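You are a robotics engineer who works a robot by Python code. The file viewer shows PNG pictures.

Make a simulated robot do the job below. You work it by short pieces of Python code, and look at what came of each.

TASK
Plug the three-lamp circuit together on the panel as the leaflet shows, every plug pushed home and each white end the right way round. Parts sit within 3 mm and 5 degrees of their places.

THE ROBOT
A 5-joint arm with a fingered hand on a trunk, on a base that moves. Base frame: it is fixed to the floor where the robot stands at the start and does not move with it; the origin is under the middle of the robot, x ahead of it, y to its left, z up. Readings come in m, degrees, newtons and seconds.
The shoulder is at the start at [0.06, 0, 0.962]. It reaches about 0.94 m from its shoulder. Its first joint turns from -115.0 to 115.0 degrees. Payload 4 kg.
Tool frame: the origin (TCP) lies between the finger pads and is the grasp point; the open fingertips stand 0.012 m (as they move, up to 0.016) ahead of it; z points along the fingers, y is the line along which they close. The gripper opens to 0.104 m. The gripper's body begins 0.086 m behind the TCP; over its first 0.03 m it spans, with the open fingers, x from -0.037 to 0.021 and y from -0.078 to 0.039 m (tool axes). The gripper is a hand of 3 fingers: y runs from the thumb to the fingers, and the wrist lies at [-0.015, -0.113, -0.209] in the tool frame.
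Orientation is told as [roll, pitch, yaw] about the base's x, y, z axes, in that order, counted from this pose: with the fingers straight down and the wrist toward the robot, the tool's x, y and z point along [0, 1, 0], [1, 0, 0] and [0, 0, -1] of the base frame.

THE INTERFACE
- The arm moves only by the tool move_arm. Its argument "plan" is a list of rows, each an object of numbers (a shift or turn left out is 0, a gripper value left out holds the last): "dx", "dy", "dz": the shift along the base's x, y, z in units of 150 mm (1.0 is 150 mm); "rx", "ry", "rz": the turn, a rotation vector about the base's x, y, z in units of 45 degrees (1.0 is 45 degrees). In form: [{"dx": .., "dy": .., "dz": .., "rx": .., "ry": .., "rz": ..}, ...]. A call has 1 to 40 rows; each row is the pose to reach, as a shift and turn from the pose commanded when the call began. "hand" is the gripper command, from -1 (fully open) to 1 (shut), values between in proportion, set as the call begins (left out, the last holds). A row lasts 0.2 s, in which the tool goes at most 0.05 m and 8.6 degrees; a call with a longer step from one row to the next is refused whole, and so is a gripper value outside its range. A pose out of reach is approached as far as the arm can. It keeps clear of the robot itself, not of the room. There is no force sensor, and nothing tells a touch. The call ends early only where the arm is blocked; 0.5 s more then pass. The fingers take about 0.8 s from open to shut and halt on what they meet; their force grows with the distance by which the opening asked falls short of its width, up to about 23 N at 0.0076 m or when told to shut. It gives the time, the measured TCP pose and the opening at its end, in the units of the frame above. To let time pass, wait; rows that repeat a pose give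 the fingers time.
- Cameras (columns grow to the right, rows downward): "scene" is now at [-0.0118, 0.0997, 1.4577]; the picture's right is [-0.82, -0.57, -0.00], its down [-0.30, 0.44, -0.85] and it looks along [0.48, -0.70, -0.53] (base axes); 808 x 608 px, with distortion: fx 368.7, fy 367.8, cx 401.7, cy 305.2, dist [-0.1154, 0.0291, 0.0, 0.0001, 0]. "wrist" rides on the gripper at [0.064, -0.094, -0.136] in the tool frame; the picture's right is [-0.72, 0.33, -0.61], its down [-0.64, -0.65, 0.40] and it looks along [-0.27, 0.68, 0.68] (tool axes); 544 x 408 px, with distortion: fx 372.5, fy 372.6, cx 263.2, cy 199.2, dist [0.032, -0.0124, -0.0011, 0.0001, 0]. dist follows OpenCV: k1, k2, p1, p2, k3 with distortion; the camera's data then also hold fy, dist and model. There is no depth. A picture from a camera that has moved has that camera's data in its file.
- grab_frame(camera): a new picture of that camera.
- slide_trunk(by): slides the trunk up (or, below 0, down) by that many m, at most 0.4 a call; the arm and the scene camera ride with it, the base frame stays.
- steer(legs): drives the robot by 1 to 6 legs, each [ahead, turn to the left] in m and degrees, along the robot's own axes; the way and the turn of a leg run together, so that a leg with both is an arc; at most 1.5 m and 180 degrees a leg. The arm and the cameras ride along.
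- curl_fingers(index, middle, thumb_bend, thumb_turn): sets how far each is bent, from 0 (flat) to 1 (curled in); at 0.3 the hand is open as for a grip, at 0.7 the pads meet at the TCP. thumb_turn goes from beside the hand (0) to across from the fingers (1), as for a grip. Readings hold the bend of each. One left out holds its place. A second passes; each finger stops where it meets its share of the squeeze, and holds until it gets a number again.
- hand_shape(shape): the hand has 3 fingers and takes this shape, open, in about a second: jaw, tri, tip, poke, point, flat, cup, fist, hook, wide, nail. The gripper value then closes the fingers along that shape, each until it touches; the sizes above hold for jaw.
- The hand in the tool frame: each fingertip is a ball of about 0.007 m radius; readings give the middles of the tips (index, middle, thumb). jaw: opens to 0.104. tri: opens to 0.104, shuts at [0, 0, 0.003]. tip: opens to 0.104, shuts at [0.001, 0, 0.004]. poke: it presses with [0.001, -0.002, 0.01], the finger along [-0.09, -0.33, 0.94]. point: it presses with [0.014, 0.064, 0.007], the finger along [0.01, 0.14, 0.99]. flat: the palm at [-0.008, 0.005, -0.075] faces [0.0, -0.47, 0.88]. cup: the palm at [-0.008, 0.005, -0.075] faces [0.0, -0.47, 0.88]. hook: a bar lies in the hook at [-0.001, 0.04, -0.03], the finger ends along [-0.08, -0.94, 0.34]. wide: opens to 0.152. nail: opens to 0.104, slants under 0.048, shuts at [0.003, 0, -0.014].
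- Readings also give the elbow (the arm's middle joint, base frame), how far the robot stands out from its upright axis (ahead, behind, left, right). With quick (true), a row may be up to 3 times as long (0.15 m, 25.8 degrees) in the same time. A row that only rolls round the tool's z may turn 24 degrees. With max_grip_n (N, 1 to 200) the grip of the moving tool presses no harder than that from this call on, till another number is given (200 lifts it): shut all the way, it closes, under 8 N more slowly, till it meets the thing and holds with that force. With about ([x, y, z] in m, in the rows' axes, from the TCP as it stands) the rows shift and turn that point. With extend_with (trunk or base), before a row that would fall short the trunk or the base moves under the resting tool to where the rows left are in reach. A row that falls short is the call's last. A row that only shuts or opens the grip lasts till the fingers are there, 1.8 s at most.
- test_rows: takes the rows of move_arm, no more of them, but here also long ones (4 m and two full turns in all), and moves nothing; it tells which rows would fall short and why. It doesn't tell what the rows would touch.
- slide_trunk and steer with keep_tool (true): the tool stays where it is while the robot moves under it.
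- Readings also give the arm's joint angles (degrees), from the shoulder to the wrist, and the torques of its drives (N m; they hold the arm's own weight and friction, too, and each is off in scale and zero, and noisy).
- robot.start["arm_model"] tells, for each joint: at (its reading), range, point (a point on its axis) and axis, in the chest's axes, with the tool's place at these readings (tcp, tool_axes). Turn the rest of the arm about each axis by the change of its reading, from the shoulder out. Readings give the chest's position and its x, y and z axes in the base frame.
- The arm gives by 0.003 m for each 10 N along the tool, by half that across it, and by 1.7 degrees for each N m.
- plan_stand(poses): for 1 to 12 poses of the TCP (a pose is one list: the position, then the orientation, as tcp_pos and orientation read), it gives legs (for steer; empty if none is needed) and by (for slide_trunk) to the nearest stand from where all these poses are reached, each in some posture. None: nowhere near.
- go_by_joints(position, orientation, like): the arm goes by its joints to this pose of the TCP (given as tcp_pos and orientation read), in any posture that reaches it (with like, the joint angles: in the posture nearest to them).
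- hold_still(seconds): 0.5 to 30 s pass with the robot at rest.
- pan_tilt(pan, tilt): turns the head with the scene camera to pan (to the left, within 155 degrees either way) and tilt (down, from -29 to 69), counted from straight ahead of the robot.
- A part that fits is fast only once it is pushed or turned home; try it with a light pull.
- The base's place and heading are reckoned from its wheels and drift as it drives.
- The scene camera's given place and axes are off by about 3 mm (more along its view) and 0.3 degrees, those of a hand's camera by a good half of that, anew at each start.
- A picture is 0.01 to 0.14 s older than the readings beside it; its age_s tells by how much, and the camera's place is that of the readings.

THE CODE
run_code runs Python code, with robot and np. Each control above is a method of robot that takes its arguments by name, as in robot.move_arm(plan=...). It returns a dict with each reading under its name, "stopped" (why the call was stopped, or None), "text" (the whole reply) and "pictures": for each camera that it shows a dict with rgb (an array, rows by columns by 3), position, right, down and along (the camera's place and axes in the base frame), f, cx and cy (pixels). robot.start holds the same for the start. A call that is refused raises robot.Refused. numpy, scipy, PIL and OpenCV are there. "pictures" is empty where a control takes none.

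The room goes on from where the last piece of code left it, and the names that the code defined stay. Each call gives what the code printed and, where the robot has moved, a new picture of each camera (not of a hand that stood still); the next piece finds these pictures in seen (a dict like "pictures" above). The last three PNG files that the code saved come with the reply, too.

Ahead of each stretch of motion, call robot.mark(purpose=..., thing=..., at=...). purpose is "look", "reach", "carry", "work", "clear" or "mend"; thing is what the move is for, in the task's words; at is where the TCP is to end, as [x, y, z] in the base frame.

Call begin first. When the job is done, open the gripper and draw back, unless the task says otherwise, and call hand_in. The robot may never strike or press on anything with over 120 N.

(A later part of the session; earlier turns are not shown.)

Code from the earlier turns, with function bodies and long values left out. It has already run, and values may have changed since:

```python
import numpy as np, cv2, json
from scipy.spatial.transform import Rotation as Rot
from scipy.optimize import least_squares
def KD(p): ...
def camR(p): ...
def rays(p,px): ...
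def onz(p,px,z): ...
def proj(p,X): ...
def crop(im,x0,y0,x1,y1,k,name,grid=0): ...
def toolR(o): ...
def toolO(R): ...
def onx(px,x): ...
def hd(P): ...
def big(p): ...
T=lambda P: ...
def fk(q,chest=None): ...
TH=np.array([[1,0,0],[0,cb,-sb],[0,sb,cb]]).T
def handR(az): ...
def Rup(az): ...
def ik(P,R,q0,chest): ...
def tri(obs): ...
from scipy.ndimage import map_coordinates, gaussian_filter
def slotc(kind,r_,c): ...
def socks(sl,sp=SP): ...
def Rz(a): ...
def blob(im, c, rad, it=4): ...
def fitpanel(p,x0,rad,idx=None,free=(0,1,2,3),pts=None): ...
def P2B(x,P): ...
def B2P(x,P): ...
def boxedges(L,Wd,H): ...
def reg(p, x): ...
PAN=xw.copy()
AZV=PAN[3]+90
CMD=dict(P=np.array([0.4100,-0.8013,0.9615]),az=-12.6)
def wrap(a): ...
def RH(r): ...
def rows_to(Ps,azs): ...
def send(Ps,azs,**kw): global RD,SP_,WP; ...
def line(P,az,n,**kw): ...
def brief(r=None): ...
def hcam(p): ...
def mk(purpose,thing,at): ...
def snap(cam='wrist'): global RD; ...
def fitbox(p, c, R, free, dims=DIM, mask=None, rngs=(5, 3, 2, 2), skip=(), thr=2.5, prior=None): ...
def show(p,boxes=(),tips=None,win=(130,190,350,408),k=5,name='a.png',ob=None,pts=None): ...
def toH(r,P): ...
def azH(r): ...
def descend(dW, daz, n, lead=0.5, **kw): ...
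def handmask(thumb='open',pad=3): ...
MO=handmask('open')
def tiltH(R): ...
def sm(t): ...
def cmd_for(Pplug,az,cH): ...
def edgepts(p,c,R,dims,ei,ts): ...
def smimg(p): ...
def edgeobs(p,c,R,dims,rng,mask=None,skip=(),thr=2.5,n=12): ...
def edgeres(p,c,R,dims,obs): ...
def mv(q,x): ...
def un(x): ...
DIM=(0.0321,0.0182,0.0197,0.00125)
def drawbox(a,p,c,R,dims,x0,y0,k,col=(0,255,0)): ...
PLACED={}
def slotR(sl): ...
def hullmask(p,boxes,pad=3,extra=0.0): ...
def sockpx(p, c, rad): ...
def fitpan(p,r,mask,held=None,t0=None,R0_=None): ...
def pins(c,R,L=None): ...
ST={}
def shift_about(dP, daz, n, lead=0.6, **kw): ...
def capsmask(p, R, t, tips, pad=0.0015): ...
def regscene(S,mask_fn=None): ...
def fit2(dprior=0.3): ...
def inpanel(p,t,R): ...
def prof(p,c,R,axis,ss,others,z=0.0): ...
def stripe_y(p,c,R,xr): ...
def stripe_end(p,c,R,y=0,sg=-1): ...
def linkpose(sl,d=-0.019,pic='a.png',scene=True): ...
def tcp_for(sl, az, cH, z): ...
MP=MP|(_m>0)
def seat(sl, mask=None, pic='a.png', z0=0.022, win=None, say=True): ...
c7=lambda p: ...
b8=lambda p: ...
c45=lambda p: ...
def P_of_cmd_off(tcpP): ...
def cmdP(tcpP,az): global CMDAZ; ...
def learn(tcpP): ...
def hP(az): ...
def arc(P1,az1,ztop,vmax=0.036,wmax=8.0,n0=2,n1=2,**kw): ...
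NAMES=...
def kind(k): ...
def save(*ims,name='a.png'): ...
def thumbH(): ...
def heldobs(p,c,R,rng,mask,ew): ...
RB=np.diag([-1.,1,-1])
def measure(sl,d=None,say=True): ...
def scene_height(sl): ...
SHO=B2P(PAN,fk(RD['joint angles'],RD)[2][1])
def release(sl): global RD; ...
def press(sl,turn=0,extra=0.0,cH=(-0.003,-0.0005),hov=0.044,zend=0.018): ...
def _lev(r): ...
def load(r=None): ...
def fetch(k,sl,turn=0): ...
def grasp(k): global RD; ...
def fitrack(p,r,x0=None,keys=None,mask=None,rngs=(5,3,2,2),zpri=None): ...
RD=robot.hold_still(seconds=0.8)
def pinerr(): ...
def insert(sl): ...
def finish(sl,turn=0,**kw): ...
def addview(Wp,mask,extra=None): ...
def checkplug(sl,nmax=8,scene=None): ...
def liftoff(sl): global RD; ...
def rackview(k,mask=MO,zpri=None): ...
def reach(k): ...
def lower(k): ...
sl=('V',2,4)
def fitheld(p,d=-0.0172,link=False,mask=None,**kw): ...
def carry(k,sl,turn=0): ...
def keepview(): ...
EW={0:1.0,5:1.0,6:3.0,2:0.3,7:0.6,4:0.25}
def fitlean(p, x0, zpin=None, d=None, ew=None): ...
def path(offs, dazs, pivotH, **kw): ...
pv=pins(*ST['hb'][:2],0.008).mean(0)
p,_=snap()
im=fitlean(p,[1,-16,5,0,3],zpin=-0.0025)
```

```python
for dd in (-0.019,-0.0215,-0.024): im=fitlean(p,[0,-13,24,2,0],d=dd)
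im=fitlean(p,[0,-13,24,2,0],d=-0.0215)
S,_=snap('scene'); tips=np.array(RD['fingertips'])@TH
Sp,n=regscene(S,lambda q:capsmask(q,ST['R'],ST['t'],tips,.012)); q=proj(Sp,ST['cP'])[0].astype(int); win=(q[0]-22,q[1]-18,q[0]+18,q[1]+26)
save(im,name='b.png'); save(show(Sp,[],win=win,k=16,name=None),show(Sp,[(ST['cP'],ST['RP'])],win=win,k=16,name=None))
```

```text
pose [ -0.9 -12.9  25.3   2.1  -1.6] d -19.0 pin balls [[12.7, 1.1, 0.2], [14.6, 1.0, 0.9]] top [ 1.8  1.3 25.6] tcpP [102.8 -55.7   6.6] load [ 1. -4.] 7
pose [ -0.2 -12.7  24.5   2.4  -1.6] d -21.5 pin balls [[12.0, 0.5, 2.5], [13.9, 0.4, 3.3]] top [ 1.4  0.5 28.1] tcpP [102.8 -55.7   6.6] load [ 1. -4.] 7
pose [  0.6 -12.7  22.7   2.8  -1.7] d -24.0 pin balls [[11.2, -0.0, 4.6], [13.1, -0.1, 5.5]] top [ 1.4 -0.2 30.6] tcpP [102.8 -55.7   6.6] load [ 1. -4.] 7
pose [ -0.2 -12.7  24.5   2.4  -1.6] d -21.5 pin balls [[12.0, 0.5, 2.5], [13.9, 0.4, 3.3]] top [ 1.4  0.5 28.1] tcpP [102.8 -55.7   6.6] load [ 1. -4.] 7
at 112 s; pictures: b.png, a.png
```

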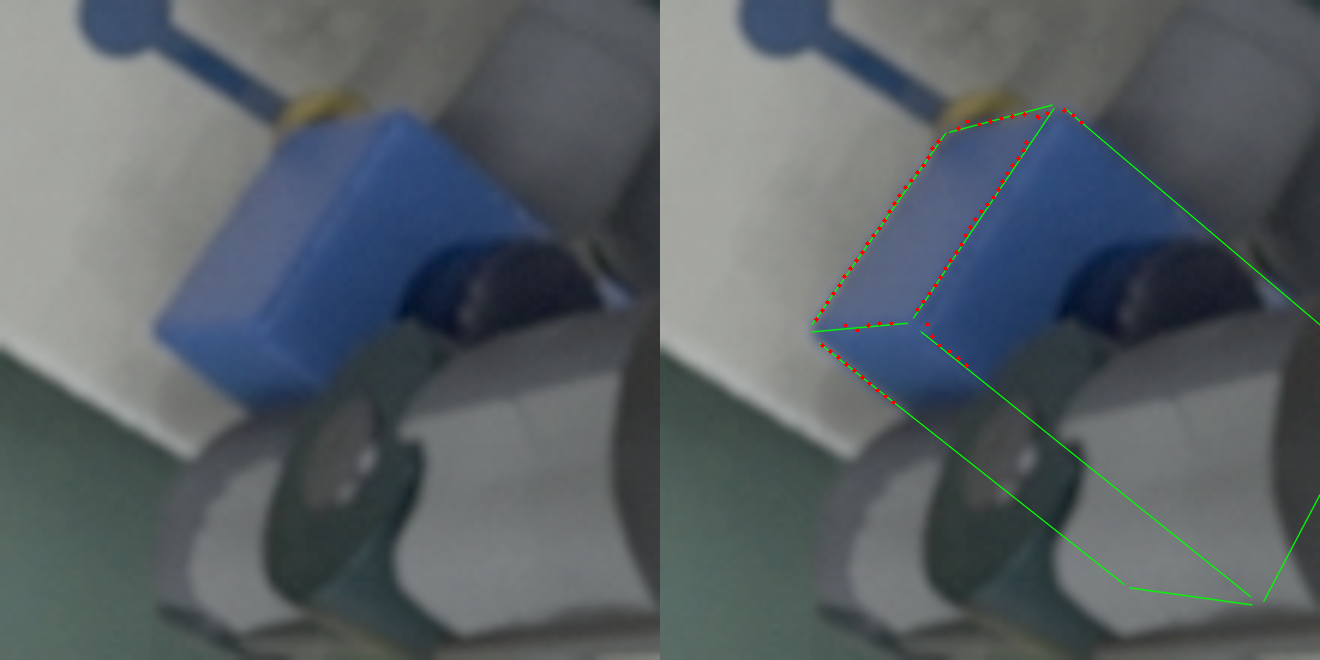

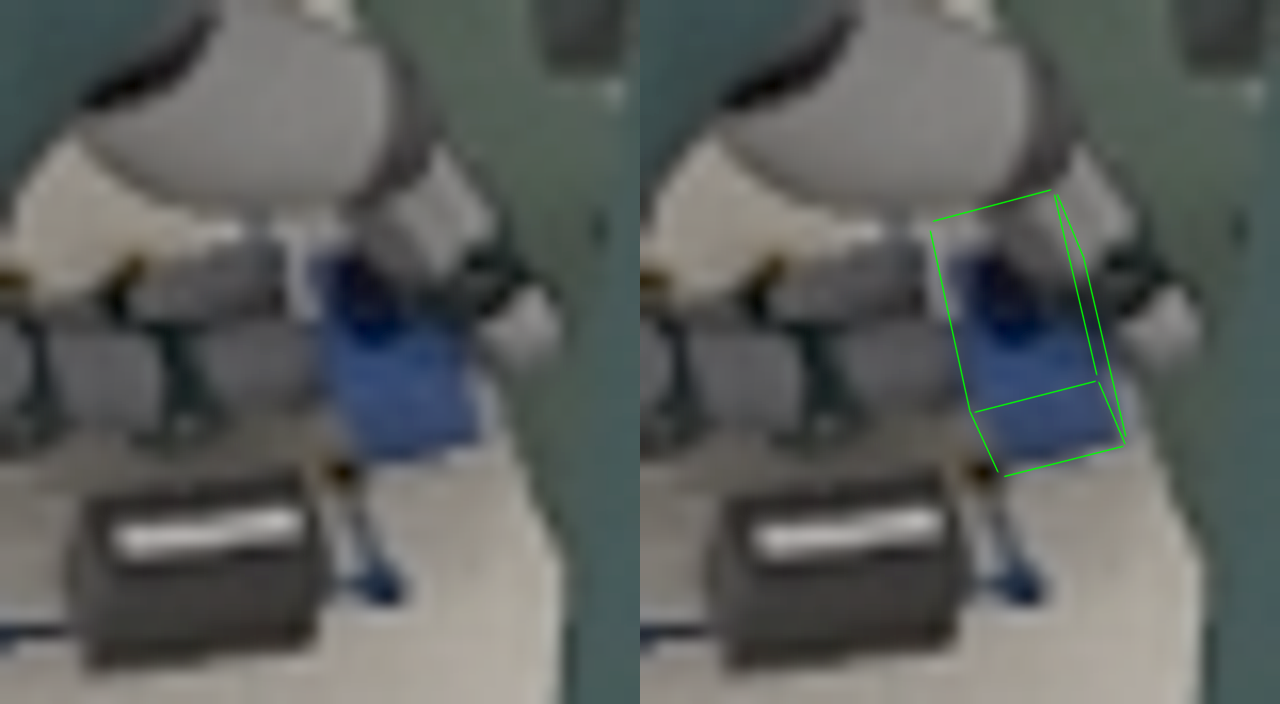

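```python
im=fitlean(p,[0,-13,24,2,0],d=-0.0222); pv=pins(*ST['hb'][:2],0.008).mean(0); e=ST['pn'].mean(0)*1000
path([(-2,0,2.5),(-8,-.2,3),(-e[0]-.3,-e[1]+.2,2.5),(-e[0]-.3,-e[1]+.2,-1),(-e[0]+.2,-e[1]+.2,-3.6)],[1,3.5,5.7,5.7,5.7],pv); brief()
p,_=snap(); im=fitlean(p,ST['x'],zpin=-0.001); save(im)
```

```text
pose [  0.1 -12.7  23.7   2.5  -1.6] d -22.2 pin balls [[11.8, 0.4, 3.0], [13.6, 0.3, 3.9]] top [ 1.5  0.3 28.8] tcpP [102.8 -55.7   6.6] load [ 1. -4.] 7
t 113.8 err mm [-3.1  1.3  3.3] ori [-0.1, 37.0, 74.3] q [13.2, 23.6, 0.0, 123.8, 0.0, 32.5, -100.3] bend [0.78, 0.77, 0.55, 0.98]
  tips [[4.9, -1.9, -12.4], [-9.3, 2.2, -11.9], [3.3, -31.3, -18.7]]
pose [ -0.4 -13.2  21.5   2.2  -1.1] d -22.3 pin balls [[-1.2, 0.8, 0.6], [-1.2, 0.8, 1.4]] top [-11.4  -0.3  26.7] tcpP [ 89.4 -57.9   4.4] load [0. 2.] 6
at 114 s; pictures: scene, wrist, a.png
```

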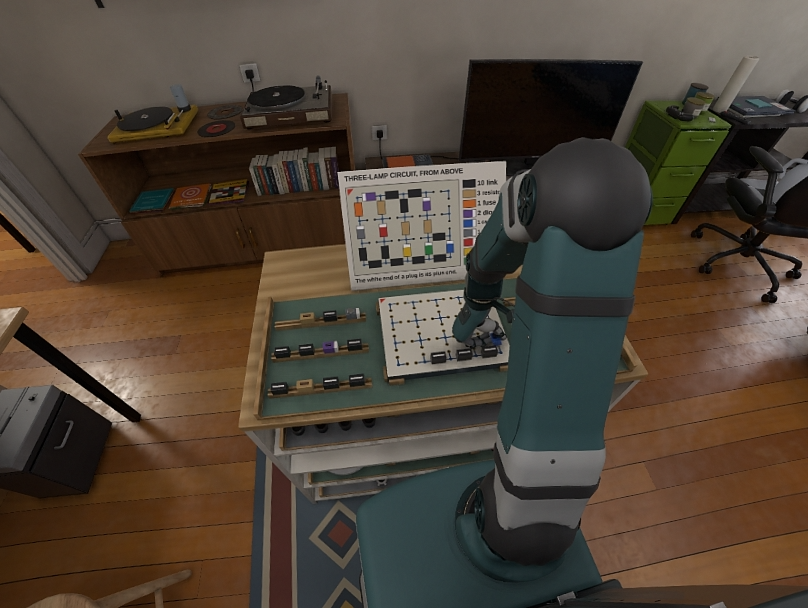

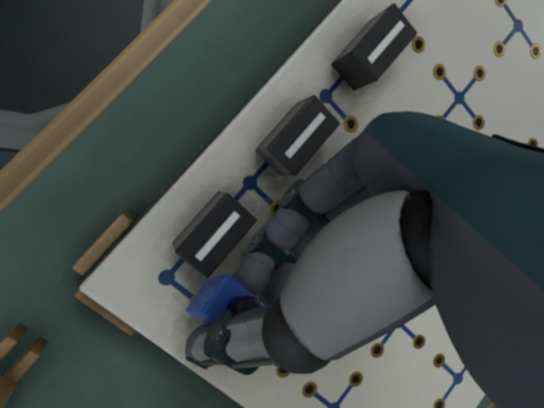

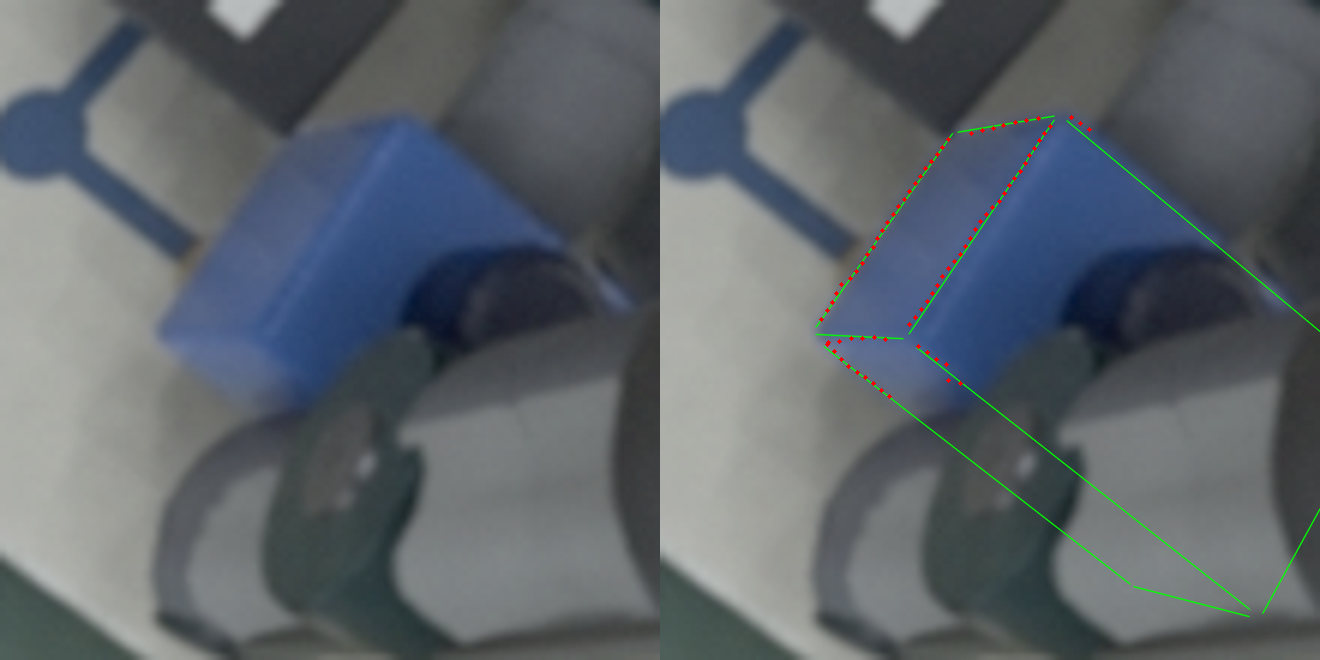

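```python
path([(1,-.4,-1.0),(3,-.4,-1.2),(5.5,-.4,-1.2)],[0]*3,pv); brief()
p,_=snap(); im=fitlean(p,ST['x']-[0,1,4,0,0],zpin=-0.0018); save(im)
```

```text
t 114.9 err mm [-2.3  4.5  5.2] ori [-0.2, 37.0, 74.4] q [13.7, 23.7, 0.0, 123.8, 0.0, 32.4, -100.8] bend [0.77, 0.77, 0.53, 0.98]
  tips [[4.9, -1.9, -12.4], [-9.3, 2.2, -11.9], [4.7, -33.7, -18.5]]
pose [ -1.5 -13.2  17.6  -2.3  -1.6] d -22.5 pin balls [[-0.5, -0.4, 0.5], [-0.4, -0.4, -0.1]] top [-8.8  0.5 26.6] tcpP [ 92.1 -58.2   4.1] load [-1.  5.] 7
at 115 s; pictures: scene, wrist, a.png
```

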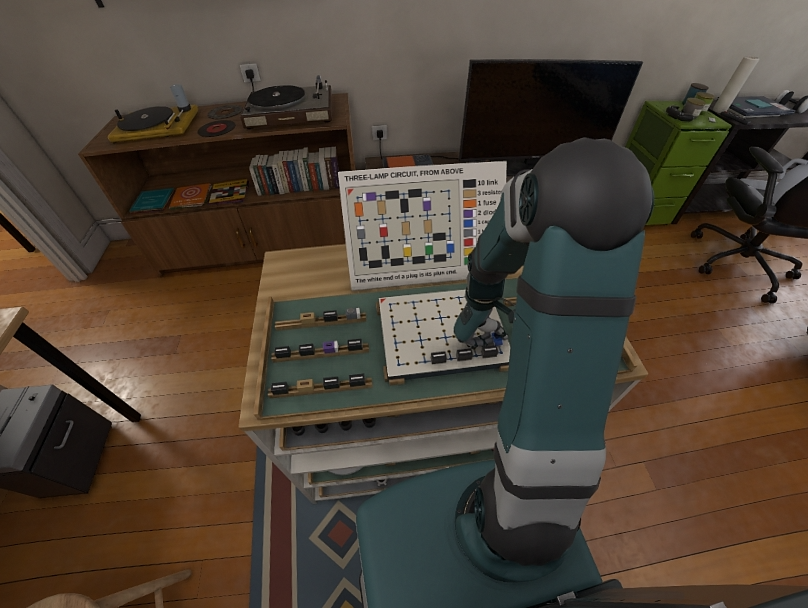

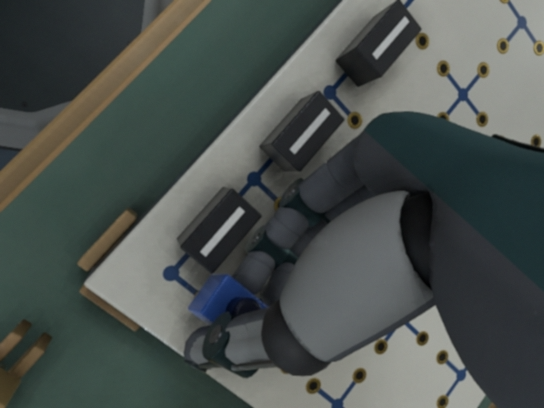

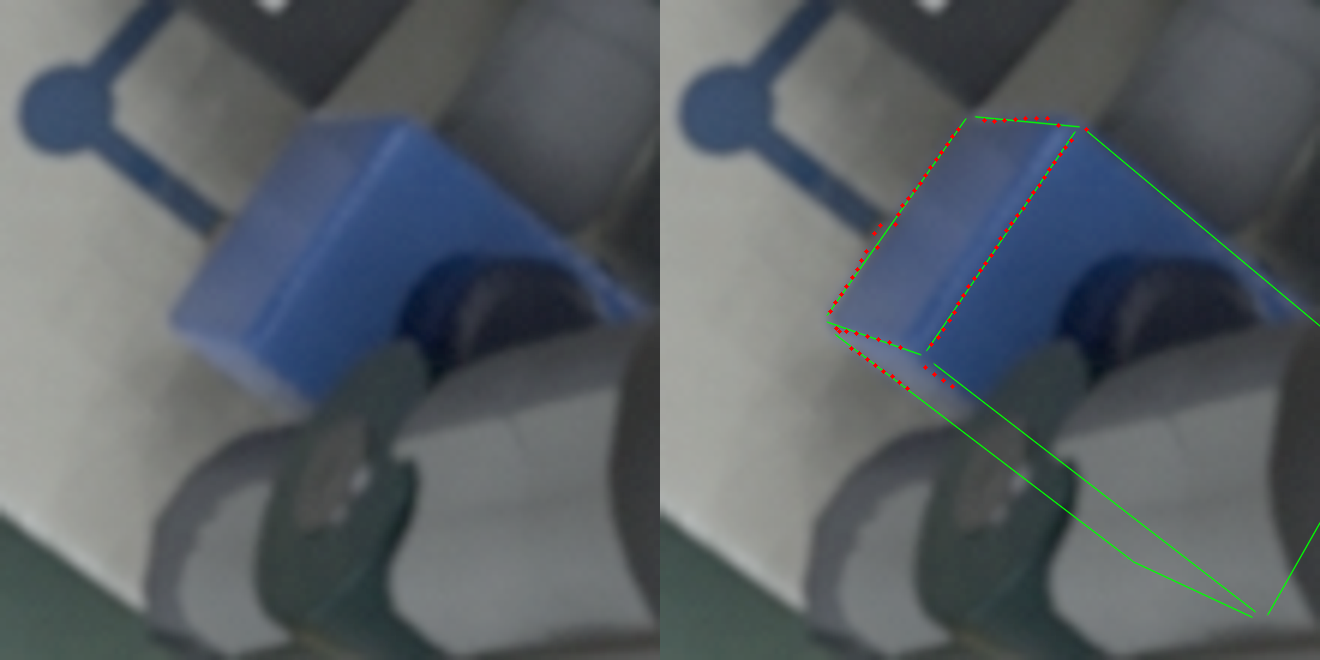

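```python
RD=robot.curl_fingers(thumb_bend=0.42,thumb_turn=0.97); brief()
p,_=snap(); im=fitlean(p,[-1,-15.5,8,0,-1.5],zpin=-0.0025); save(im)
```

```text
t 116.2 err mm [-4.5  2.3  2.7] ori [-0.3, 37.0, 74.3] q [14.0, 23.8, 0.0, 123.8, 0.0, 32.2, -101.1] bend [0.78, 0.78, 0.42, 0.96]
  tips [[4.5, -3.5, -14.9], [-10.8, 1.0, -13.5], [4.9, -42.5, -29.0]]
Traceback (most recent call last):
  File "code77", line 3, in <module>
    p,_=snap(); im=fitlean(p,[-1,-15.5,8,0,-1.5],zpin=-0.0025); save(im)
                   ~~~~~~~^^^^^^^^^^^^^^^^^^^^^^^^^^^^^^^^^^^^
  File "code70", line 16, in fitlean
    ob=heldobs(Hc,*pose(x),rng,MC,e_)
  File "code55", line 10, in heldobs
    ok=~mask[np.round(q[:,1]).astype(int),np.round(q[:,0]).astype(int)]
        ~~~~^^^^^^^^^^^^^^^^^^^^^^^^^^^^^^^^^^^^^^^^^^^^^^^^^^^^^^^^^^^
IndexError: index 663 is out of bounds for axis 0 with size 408
at 116 s; pictures: scene, wrist
```

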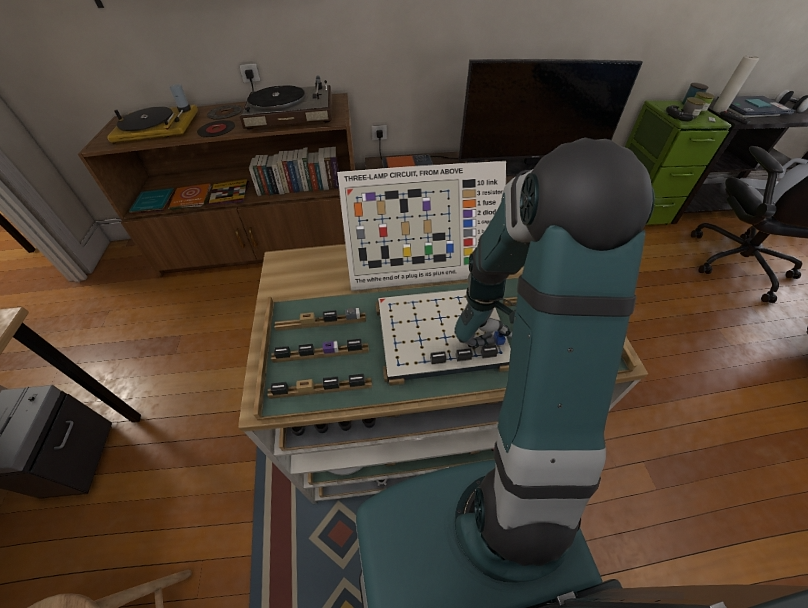

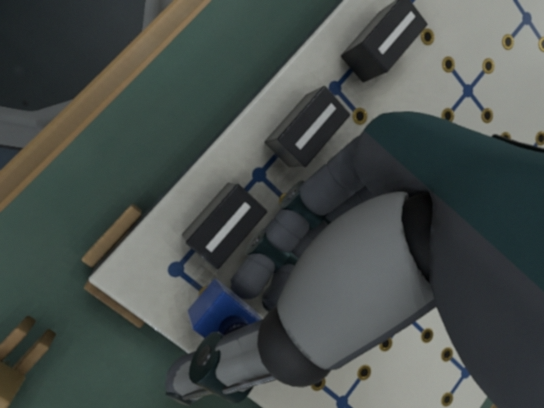

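```python
p,_=snap(); t,R,i=fitpan(p,RD,MO,(np.array([-0.001,-0.019,-0.023]),RB)); Wp=inpanel(p,t,R); print(i['n'],i['rms'],R.T@(-t)*1000)
hb=fitheld(p,d=-(0.027-(R.T@(-t))[2]),mask=MO,c0=(-0.001,-0.0195)); cP=R.T@(hb[0]-t); RP=R.T@hb[1]
print(tiltH(hb[1]),hb[2]['per'],'top',((cP-slotc(*sl))*1000).round(1),'pins',((pins(cP,RP)-socks(sl))*1000).round(1).tolist())
ST.update(p=p,t=t,R=R,tcpP=R.T@(-t),cP=cP,RP=RP,hb=hb)
save(show(Wp,[],win=(160,255,270,365),k=6,name=None),show(Wp,[(cP,RP)],win=(160,255,270,365),k=6,name=None))
```

```text
6 0.05 [ 94.8192 -58.5147   2.9053]
[ 0.4 -1.8 -1.1] {0: -0.9, 5: 0.0, 6: -0.0, 2: 0.4, 7: -0.5, 4: 0.9} top [ 0.1  1.5 27. ] pins [[0.4, 0.7, -2.4], [0.4, 0.7, -2.9]]
at 116 s; pictures: a.png
```

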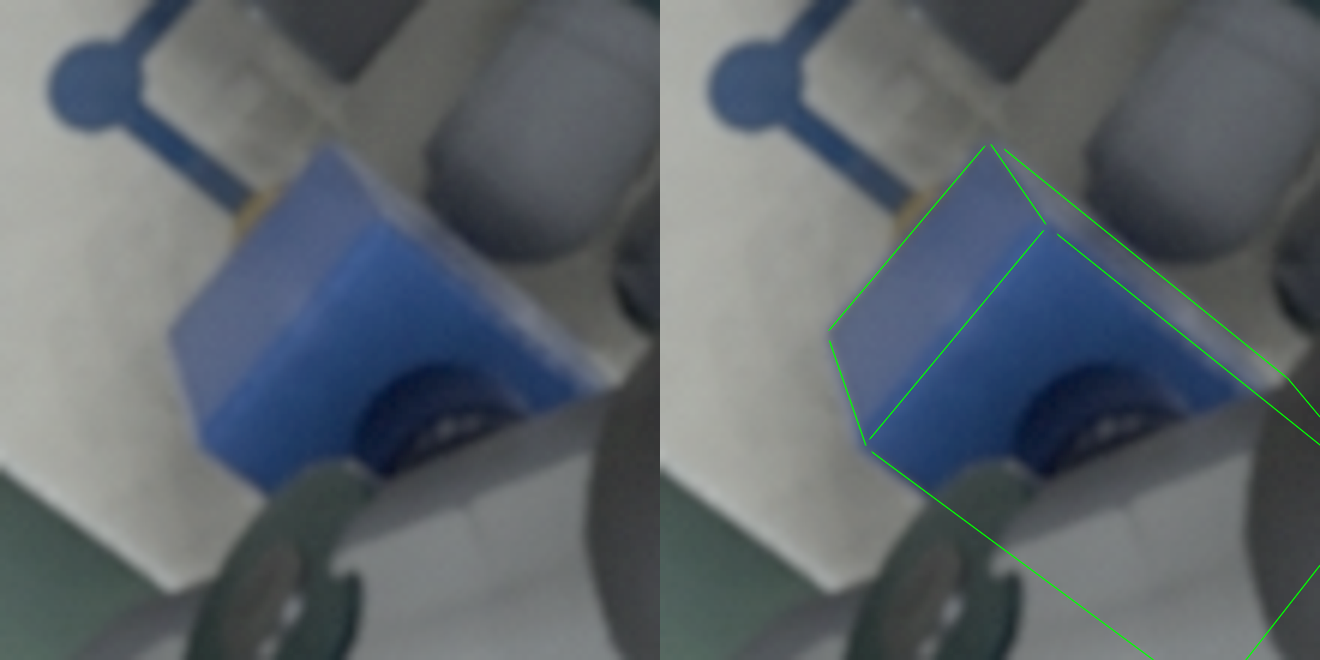

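```python
ST['kind']='cap'; PLACED[sl]='cap'
mk('clear','capacitor standing in its sockets',P2B(PAN,ST['tcpP']+[0,0,0.035]))
descend(RH(RD)@np.array([0,0.002,-0.038]),0,3,lead=0.4,max_grip_n=200)
p,_=snap(); t,R,i=fitpan(p,RD,MO); Wp=inpanel(p,t,R); addview(Wp,MO)
b=fitbox(Wp,slotc(*sl)+[0,0,0.027],Rz(90),(0,1,3,4,5),dims=DIM,mask=MO,rngs=(4,2.5,2),skip=(3,)); ST.update(t=t,R=R,tcpP=R.T@(-t),stand=b)
print((b[0]-slotc(*sl))*1000,b[2]['x'][3:],ST['tcpP']*1000); a=show(Wp,[b[:2]],win=(160,220,290,350),k=4,name=None); save(a)
assert np.abs(b[0]-slotc(*sl))[:2].max()<0.003
def press(sl,turn=0,extra=0.0,cH=(-0.003,-0.0005),hov=0.044,zend=0.019):
    az=AZV+turn; g=np.r_[(slotc(*sl)-hP(az)@np.r_[cH,0])[:2],hov+extra]
    rad=(g-SHO)*[1,1,0]; rad/=np.linalg.norm(rad); comp=-0.0025*rad+0.0018*hP(az)[:,1]
    mk('work','press the '+NAMES[PLACED[sl]]+' home',P2B(PAN,np.r_[g[:2],0.026+extra]))
    t0=ST['tcpP']; W=lambda P:CMD['P']+Rz(PAN[3])@(P-t0); a0=CMD['az']
    Ps=[W(np.r_[(t0+(g-t0)*u)[:2],t0[2]+(g[2]-t0[2])*w]) for u,w in ((0.1,.7),(.6,1),(1,1))]; As=[a0+(az-a0)*u for u in(.1,.6,1)]
    for w,c in ((.2,0),(.45,.3),(.7,.65),(.9,.9),(1,1)):
        Ps.append(W(g+comp*c+[0,0,(zend-hov)*w-0.001])); As.append(az)
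    send(Ps,As,hand=1); brief()
    b=seat(sl,pic=None); ST['F']=load(); print(' load (radial, up) about',ST['F'].round(0),'N')
    return ST['img']
c=press(sl,90,extra=0.008,cH=(0.0012,-0.0015),zend=0.023); save(a,c)
```

```text
[ 0.5801  0.9931 27.    ] [ 0.6199 -0.7302  0.543 ] [ 93.9399 -59.8422  40.6778]
t 119.2 err mm [-1.4  2.   5.3] ori [-0.4, 37.1, 73.0] q [16.1, 20.4, 0.0, 122.3, 0.0, 37.0, -101.9] bend [0.72, 0.71, 0.7, 1.0]
  tips [[4.2, -4.4, 0.0], [-11.2, -0.7, 3.2], [-2.1, -11.6, -4.2]]
top z 27.6 n 13 0.35 tcpP [109.3 -55.9  32.6] tips over slot [[-0.3, -3.1, 32.5], [-4.0, 12.3, 29.4]] tq [ 0.62 -8.36 -2.15  0.63]
 load (radial, up) about [3. 4.] N
at 119 s; pictures: scene, wrist, a.png
```

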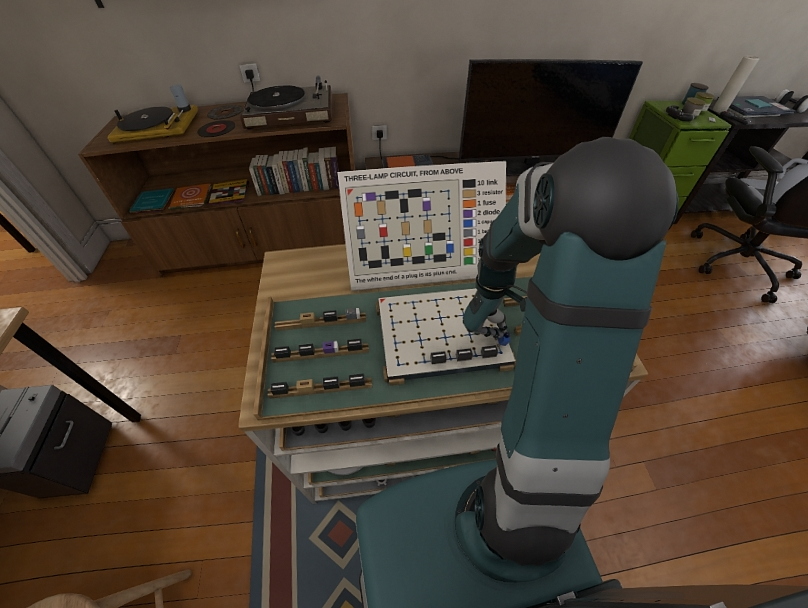

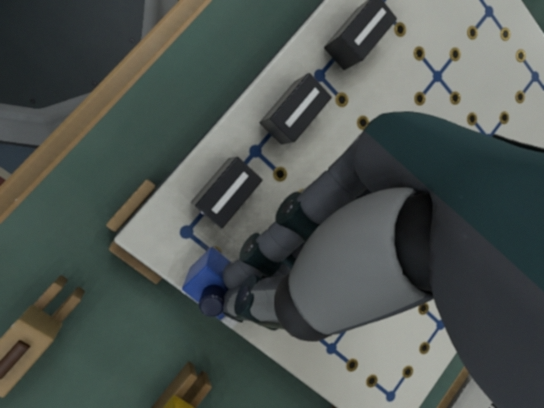

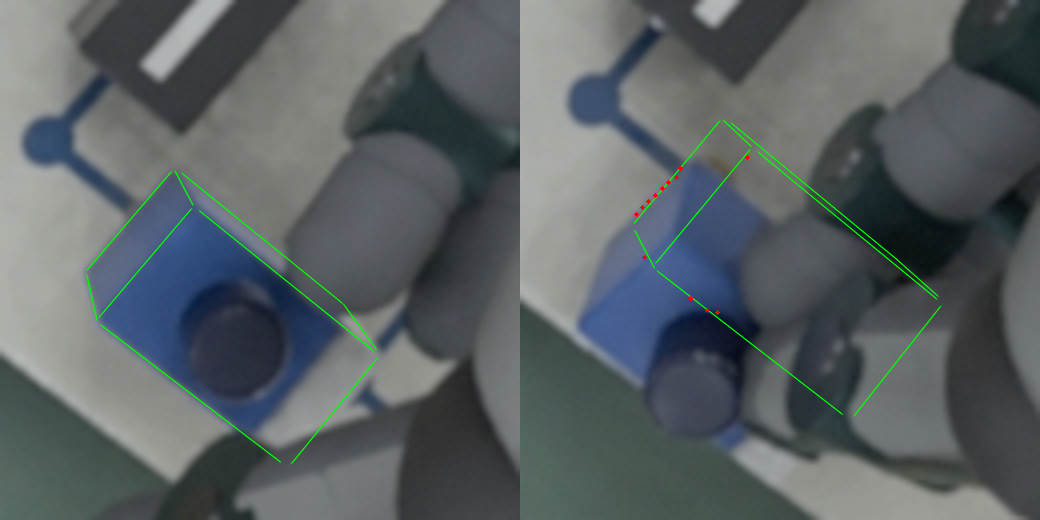

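```python
p,_=snap(); S,_=snap('scene'); Hc=hcam(p)
t,R,i=fitpan(p,RD,MP,(np.array([0.001,-0.015,0.005]),RB)); print(i['n'],i['rms']); Wp=inpanel(p,t,R); tips=np.array(RD['fingertips'])@TH
Sp,n=regscene(S,lambda q:capsmask(q,R,t,tips,.012))
print('tips',(((tips-t)@R-slotc(*sl))*1000).round(1).tolist(),RD['joint torques'])
q=proj(Sp,slotc(*sl)+[0,0,.025])[0].astype(int); win=(q[0]-20,q[1]-22,q[0]+24,q[1]+22)
save(crop((255*(p['rgb']/255.)**.7).astype(np.uint8),170,225,270,335,8,None,10),show(Sp,[],win=win,k=18,name=None,pts=socks(sl)))
```

```text
12 0.05
tips [[-0.3, -3.1, 32.5], [-4.0, 12.3, 29.4], [6.9, 3.1, 36.8]] [0.62, -8.36, -0.14, -2.15, 0.3, 0.63, 0.23]
at 119 s; pictures: a.png
```

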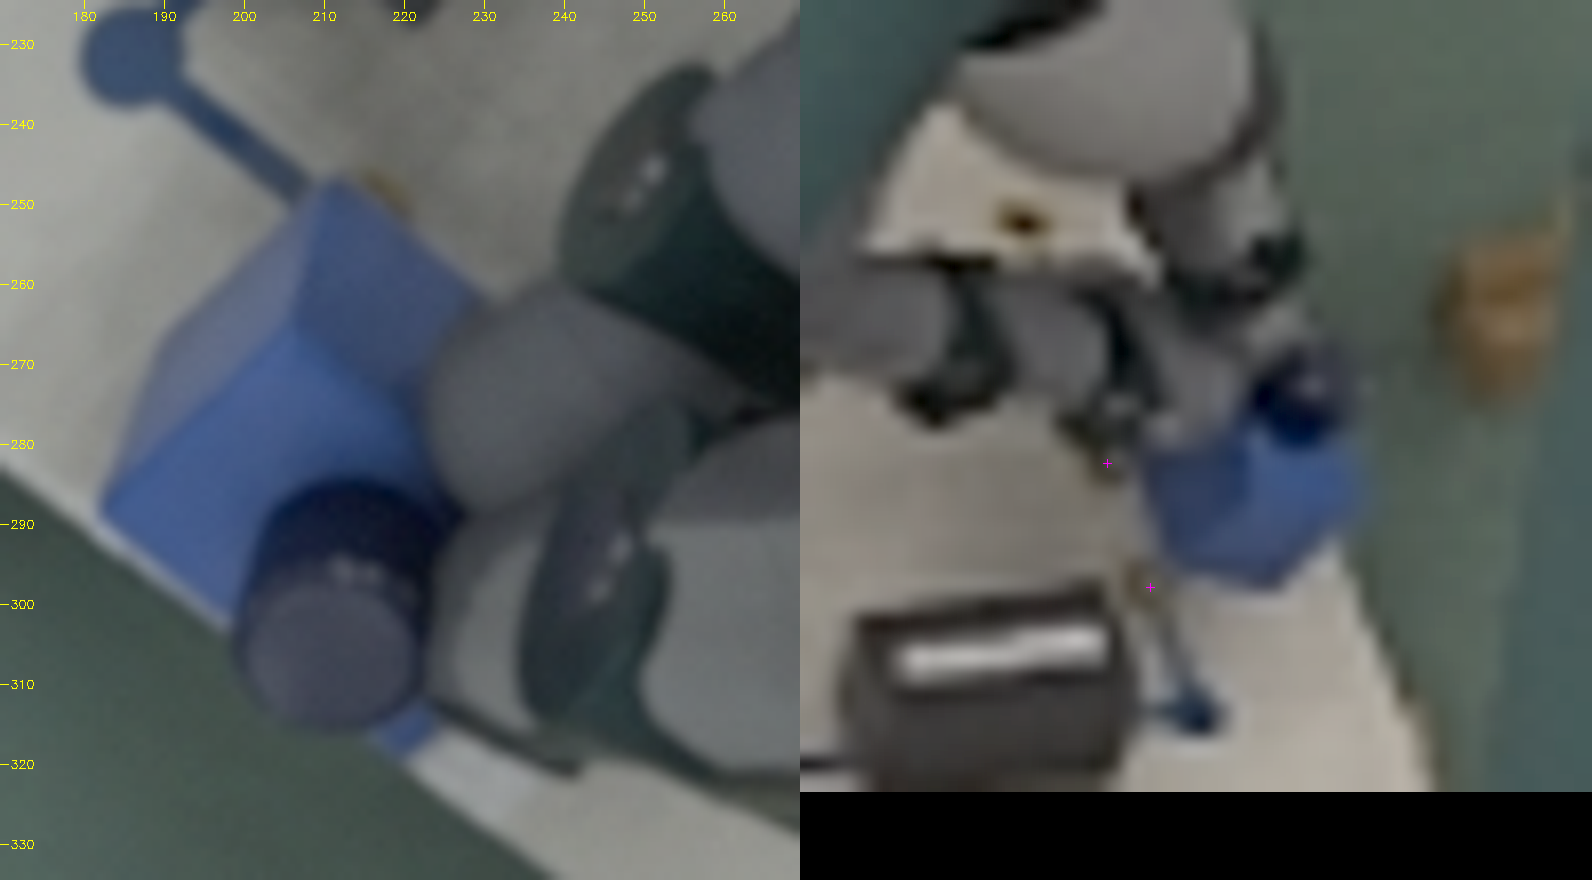

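```python
def cor_(l): return np.array([[i*.0156,j*.0086,-.0004-k*.0189] for i,j,k in l])
Uw=np.array([[206.5,265.5],[182.3,288],[211,246.5],[190,266.5]]); Cw=cor_([(-1,1,0),(-1,-1,0),(-1,1,1),(-1,-1,1)])
q0=np.array(win[:2])-.47
Us=np.array([[1368-800,492],[1270-800,592],[1162-800,563]])/18+q0; Cs=cor_([(-1,-1,0),(-1,-1,1),(-1,1,1)])
pose=lambda x:(slotc(*sl)+x[:3]*1e-3,Rz(90+x[5])@Rot.from_euler('xy',x[3:5],degrees=True).as_matrix())
def f(x):
    c,Rr=pose(x); can=c+Rr@[-.0035,0,.008]
    return np.r_[(proj(Wp,Cw@Rr.T+c)-Uw).ravel(),(proj(Sp,Cs@Rr.T+c)-Us).ravel(),proj(Wp,can)[0]-[211,306.5]]
o=least_squares(f,[14,0,25,28,0,0]); c,Rr=pose(o.x); print(o.x.round(1),o.fun.round(1))
for it in range(2):
    ow=edgeobs(Wp,c,Rr,DIM,2,hullmask(Wp,[(c+Rr@[0.011,0.004,0.004],Rr)],pad=0)&MP)
    o=least_squares(lambda x:np.r_[f(x)*.7,edgeres(Wp,*pose(x),DIM,ow)*.5],o.x,loss='soft_l1',f_scale=.3); c,Rr=pose(o.x)
print(o.x.round(1),'pin balls',((pins(c,Rr,.008)-socks(sl))*1000).round(1).tolist(),'edges z',((cor_([(0,-1,1),(0,1,0)])@Rr.T+c-slotc(*sl))*1000).round(1).tolist())
save(show(Wp,[(c,Rr)],win=(170,225,270,335),k=7,name=None),show(Sp,[(c,Rr)],win=win,k=17,name=None,pts=np.r_[socks(sl),pins(c,Rr,.008)]))
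```

```text
[12.7 -1.5 29.2 24.8 -0.8 -1.1] [ 0.   0.9 -0.7  1.   1.3 -0.8 -0.4  0.2 -0.   0.7  0.2 -0.2  0.2  0.4  0.1 -1.3]
[12.6 -2.2 31.4 23.6 -2.5 -0.5] pin balls [[1.4, -1.0, 5.6], [1.6, -1.0, 6.4]] edges z [[12.8, -1.3, 10.3], [4.5, -2.3, 34.4]]
at 119 s; pictures: a.png
```

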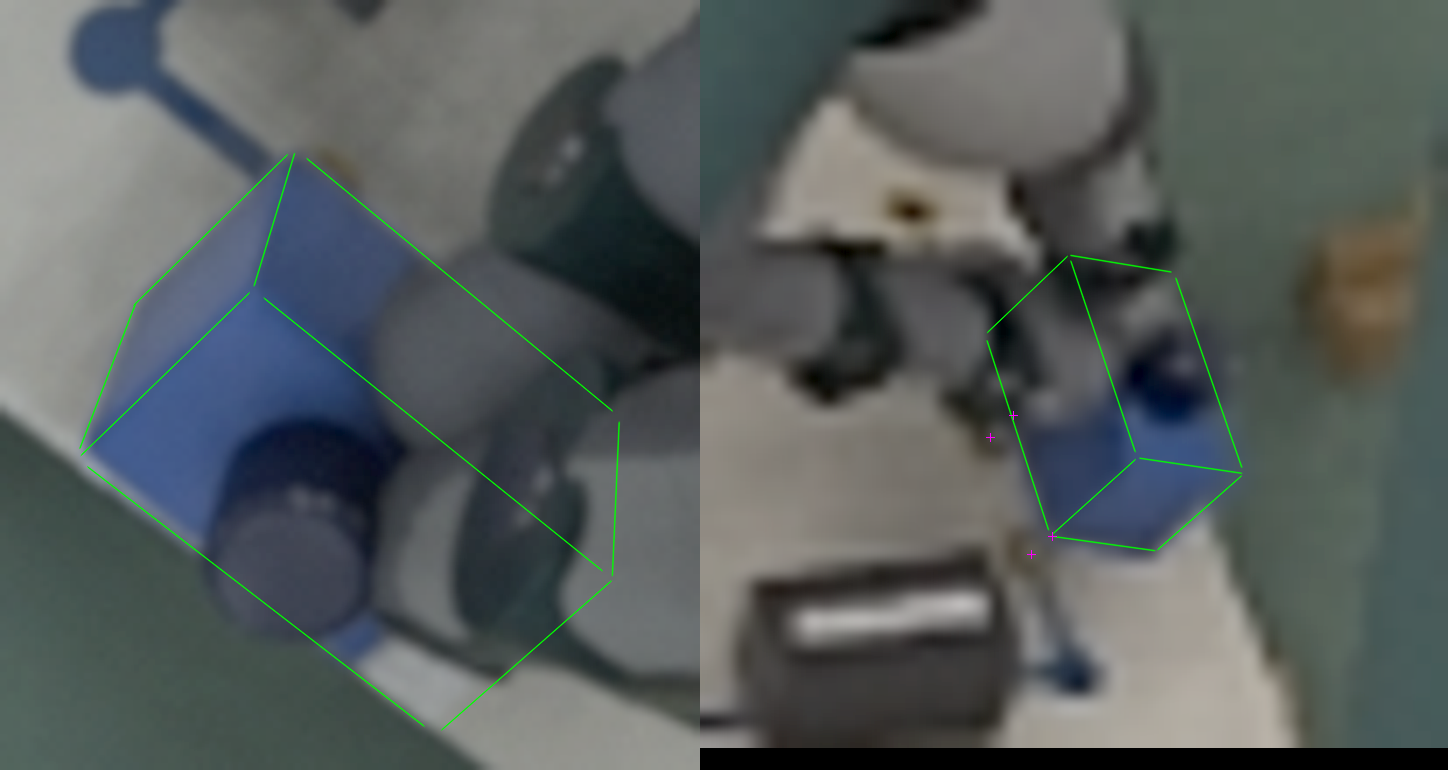

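```python
mk('mend','capacitor that tipped under the press',P2B(PAN,R.T@(-t)+[-0.010,0,0.022]))
path([(-3,0,2),(-7,0,6),(-10,0,13),(-10,0,25)],[0]*4,[0,0,0]); brief()
p,_=snap(); t,R,i=fitpan(p,RD,MP,(np.array([0.001,-0.015,0.025]),RB)); Wp=inpanel(p,t,R); ST.update(t=t,R=R,tcpP=R.T@(-t)); print(ST['tcpP']*1000)
def standfit(Wp,sl,Rs,mask,tilts=(0,8,-8,16,-16,24)):
    # a plug with its pin tips in the holes: only its two leans are free (and a little play)
    best=None
    def pose(x):
        Rr=Rs@Rot.from_euler('xy',x[:2],degrees=True).as_matrix(); return slotc(*sl)+np.r_[x[2:4]*1e-3,-0.0007]+Rr@[0,0,0.0277],Rr
    for a in tilts:
        x=np.array([a,0,0,0.])
        for rng in (4,2.5,2):
            ob=edgeobs(Wp,*pose(x),DIM,rng,mask,thr=4)
            if len(ob)<8: break
            x=least_squares(lambda x:np.r_[edgeres(Wp,*pose(x),DIM,ob),x[2:]*1.5,x[1]*.3],x,loss='soft_l1',f_scale=.4).x
        else:
            e=edgeres(Wp,*pose(x),DIM,ob); sc=sum(min(o[4],20)*o[5]*np.exp(-(v/o[5]/.7)**2) for o,v in zip(ob,e))
            if best is None or sc>best[0]: best=(sc,x,pose(x))
    return best
sc,x,(c,Rr)=standfit(Wp,sl,Rz(90),MP); print(sc,x,(c-slotc(*sl))*1000)
q=proj(Wp,c)[0].astype(int); save(show(Wp,[],win=(q[0]-55,q[1]-55,q[0]+55,q[1]+55),k=6,name=None),show(Wp,[(c,Rr)],win=(q[0]-55,q[1]-55,q[0]+55,q[1]+55),k=6,name=None))
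```

```text
t 120.5 err mm [-4.3  0.9  2.6] ori [-0.1, 37.1, 73.0] q [14.8, 17.2, 0.0, 122.2, 0.0, 40.4, -100.5] bend [0.71, 0.71, 0.7, 1.0]
  tips [[6.0, -3.9, 0.3], [-11.2, -0.7, 3.2], [-2.3, -7.1, -1.2]]
[ 99.9138 -57.5397  54.551 ]
772.3772515960543 [ 7.96   -3.4035  0.7182  0.7229] [ 4.5542 -0.9058 26.6847]
at 120 s; pictures: scene, wrist, a.png
```

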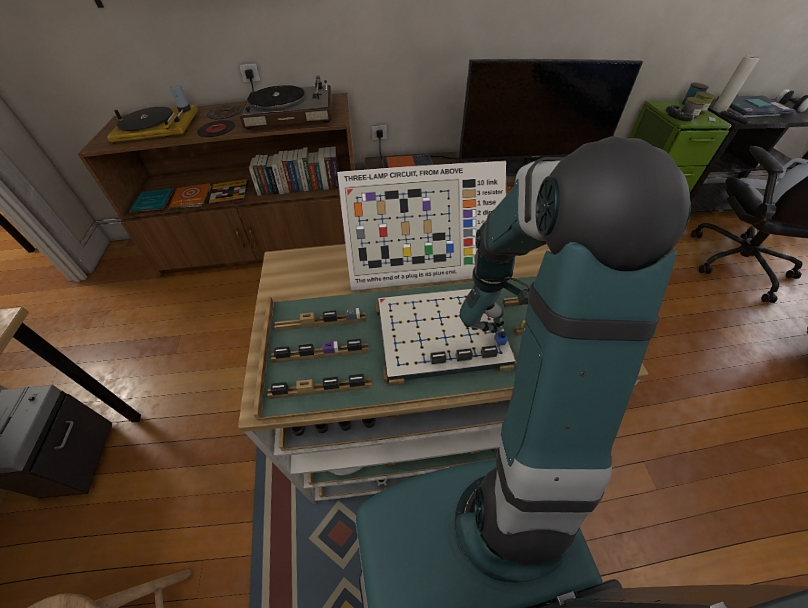

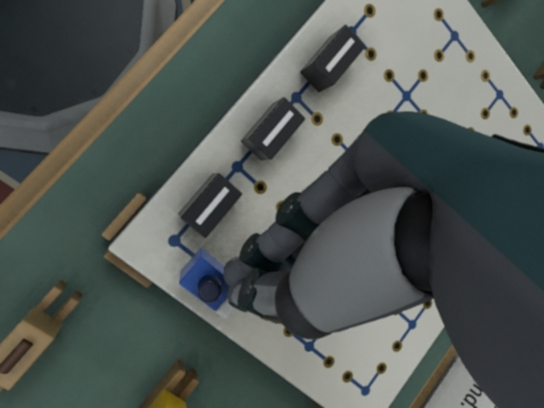

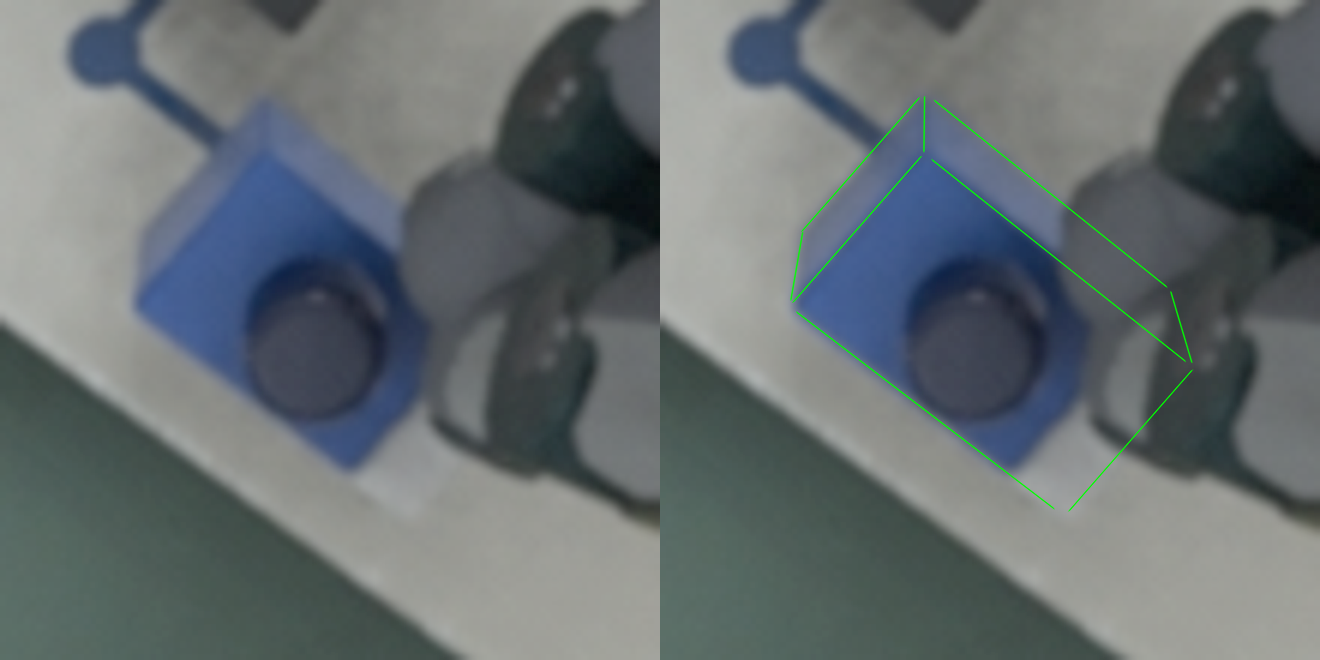

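```python
def ballfit(p,px0,rad,angs):
    im=smimg(p).mean(2); c=np.array(px0,float)
    for _ in range(3):
        P=[]
        for a in np.radians(angs):
            u=np.array([np.cos(a),np.sin(a)]); ss=np.arange(rad-3,rad+3.01,.25); g=np.abs(np.gradient(map_coordinates(im,(c+np.outer(ss,u)).T[::-1],order=1))); P.append(c+u*ss[g.argmax()])
        P=np.array(P); c=least_squares(lambda c:np.linalg.norm(P-c,axis=1)-rad,c,loss='soft_l1',f_scale=.3).x
    return c
Hc=hcam(p); bc=ballfit(p,[q[0]-55+480/6,q[1]-55+238/6],13.8,np.arange(120,260,10)); IX=onz(Hc,[bc],0.0005)[0]; print(bc,IX*1000)
can=onz(Wp,[[q[0]-55+316/6-.4,q[1]-55+352/6-.4]],0.035)[0]; print((can-slotc(*sl))*1000)
IP=R.T@(IX-t); d_=(can-IP)*1000; d_[1]+=0.3; print(d_)
z0=ST['tcpP'][2]*1000
path([(d_[0]*.5,d_[1]*.5,-3),(d_[0],d_[1],-6),(d_[0],d_[1],44-z0),(d_[0],d_[1],40.0-z0),(d_[0]-3,d_[1]+.4,39.7-z0),(d_[0]-6.0,d_[1]+.8,39.7-z0)],[0]*6,[0,0,0]); brief()
def lookpress(sl,Rs,bump):
    p,_=snap(); t,R,i=fitpan(p,RD,MP,(np.array([0.001,-0.003,0.015]),RB)); Wp=inpanel(p,t,R); tips=np.array(RD['fingertips'])@TH; tp=(tips-t)@R-slotc(*sl)
    ST.update(t=t,R=R,tcpP=R.T@(-t),Wp=Wp); z=tp[0,2]-0.0067-bump; best=None
    def pose(x):
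        Rr=Rs@Rot.from_euler('xy',x[:2],degrees=True).as_matrix(); return slotc(*sl)+np.r_[x[2:4]*1e-3,z-0.0277]+Rr@[0,0,0.0277],Rr
    for a in (0,6,-6):
        x=np.array([a,0,0,0.])
        for rng in (4,2.5,2):
            ob=heldobs(Wp,*pose(x),rng,MP,EW); x=least_squares(lambda x:np.r_[edgeres(Wp,*pose(x),DIM,ob),x[2:]*1.5,x[1]*.5],x,loss='soft_l1',f_scale=.4).x
        e=edgeres(Wp,*pose(x),DIM,ob); sc=sum(min(o[4],20)*o[5]*np.exp(-(v/o[5]/.7)**2) for o,v in zip(ob,e))
        if best is None or sc>best[0]: best=(sc,x)
    c,Rr=pose(best[1]); print(' lean,play',best[1].round(1),'top',((c-slotc(*sl))*1000).round(1),'tips',(tp*1000).round(1).tolist(),'tcpP',(ST['tcpP']*1000).round(1),'tq',np.array(RD['joint torques'])[[0,1,3,5]],load().round(0))
    ST['lean']=best[1]; ST['ptop']=c-slotc(*sl)
    return np.hstack([show(Wp,[],win=(180,215,290,325),k=5,name=None),show(Wp,[(c,Rr)],win=(180,215,290,325),k=5,name=None)])
save(lookpress(sl,Rz(90),0.008))
```

```text
[235.9669 272.4945] [ 5.2567 -3.1236  0.5   ]
[ 5.3149 -4.0972 35.    ]
[ 16.2775   1.9983 -19.0423]
t 122.2 err mm [-4.9  1.5  1.1] ori [0.0, 37.1, 73.0] q [16.1, 19.8, 0.0, 121.8, 0.0, 38.4, -101.8] bend [0.73, 0.71, 0.73, 1.0]
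  tips [[5.6, -4.9, -2.1], [-9.7, -0.6, 5.7], [-2.6, -3.0, -0.8]]
 lean,play [-0.2 -0.3 -0.1 -0.8] top [-0.2 -0.9 26.8] tips [[0.4, -4.2, 41.5], [-3.9, 11.1, 33.7], [-1.4, 4.0, 40.2]] tcpP [109.5 -55.6  39.4] tq [  0.2  -11.8   -5.09   0.13] [ 1. -4.]
at 122 s; pictures: scene, wrist, a.png
```

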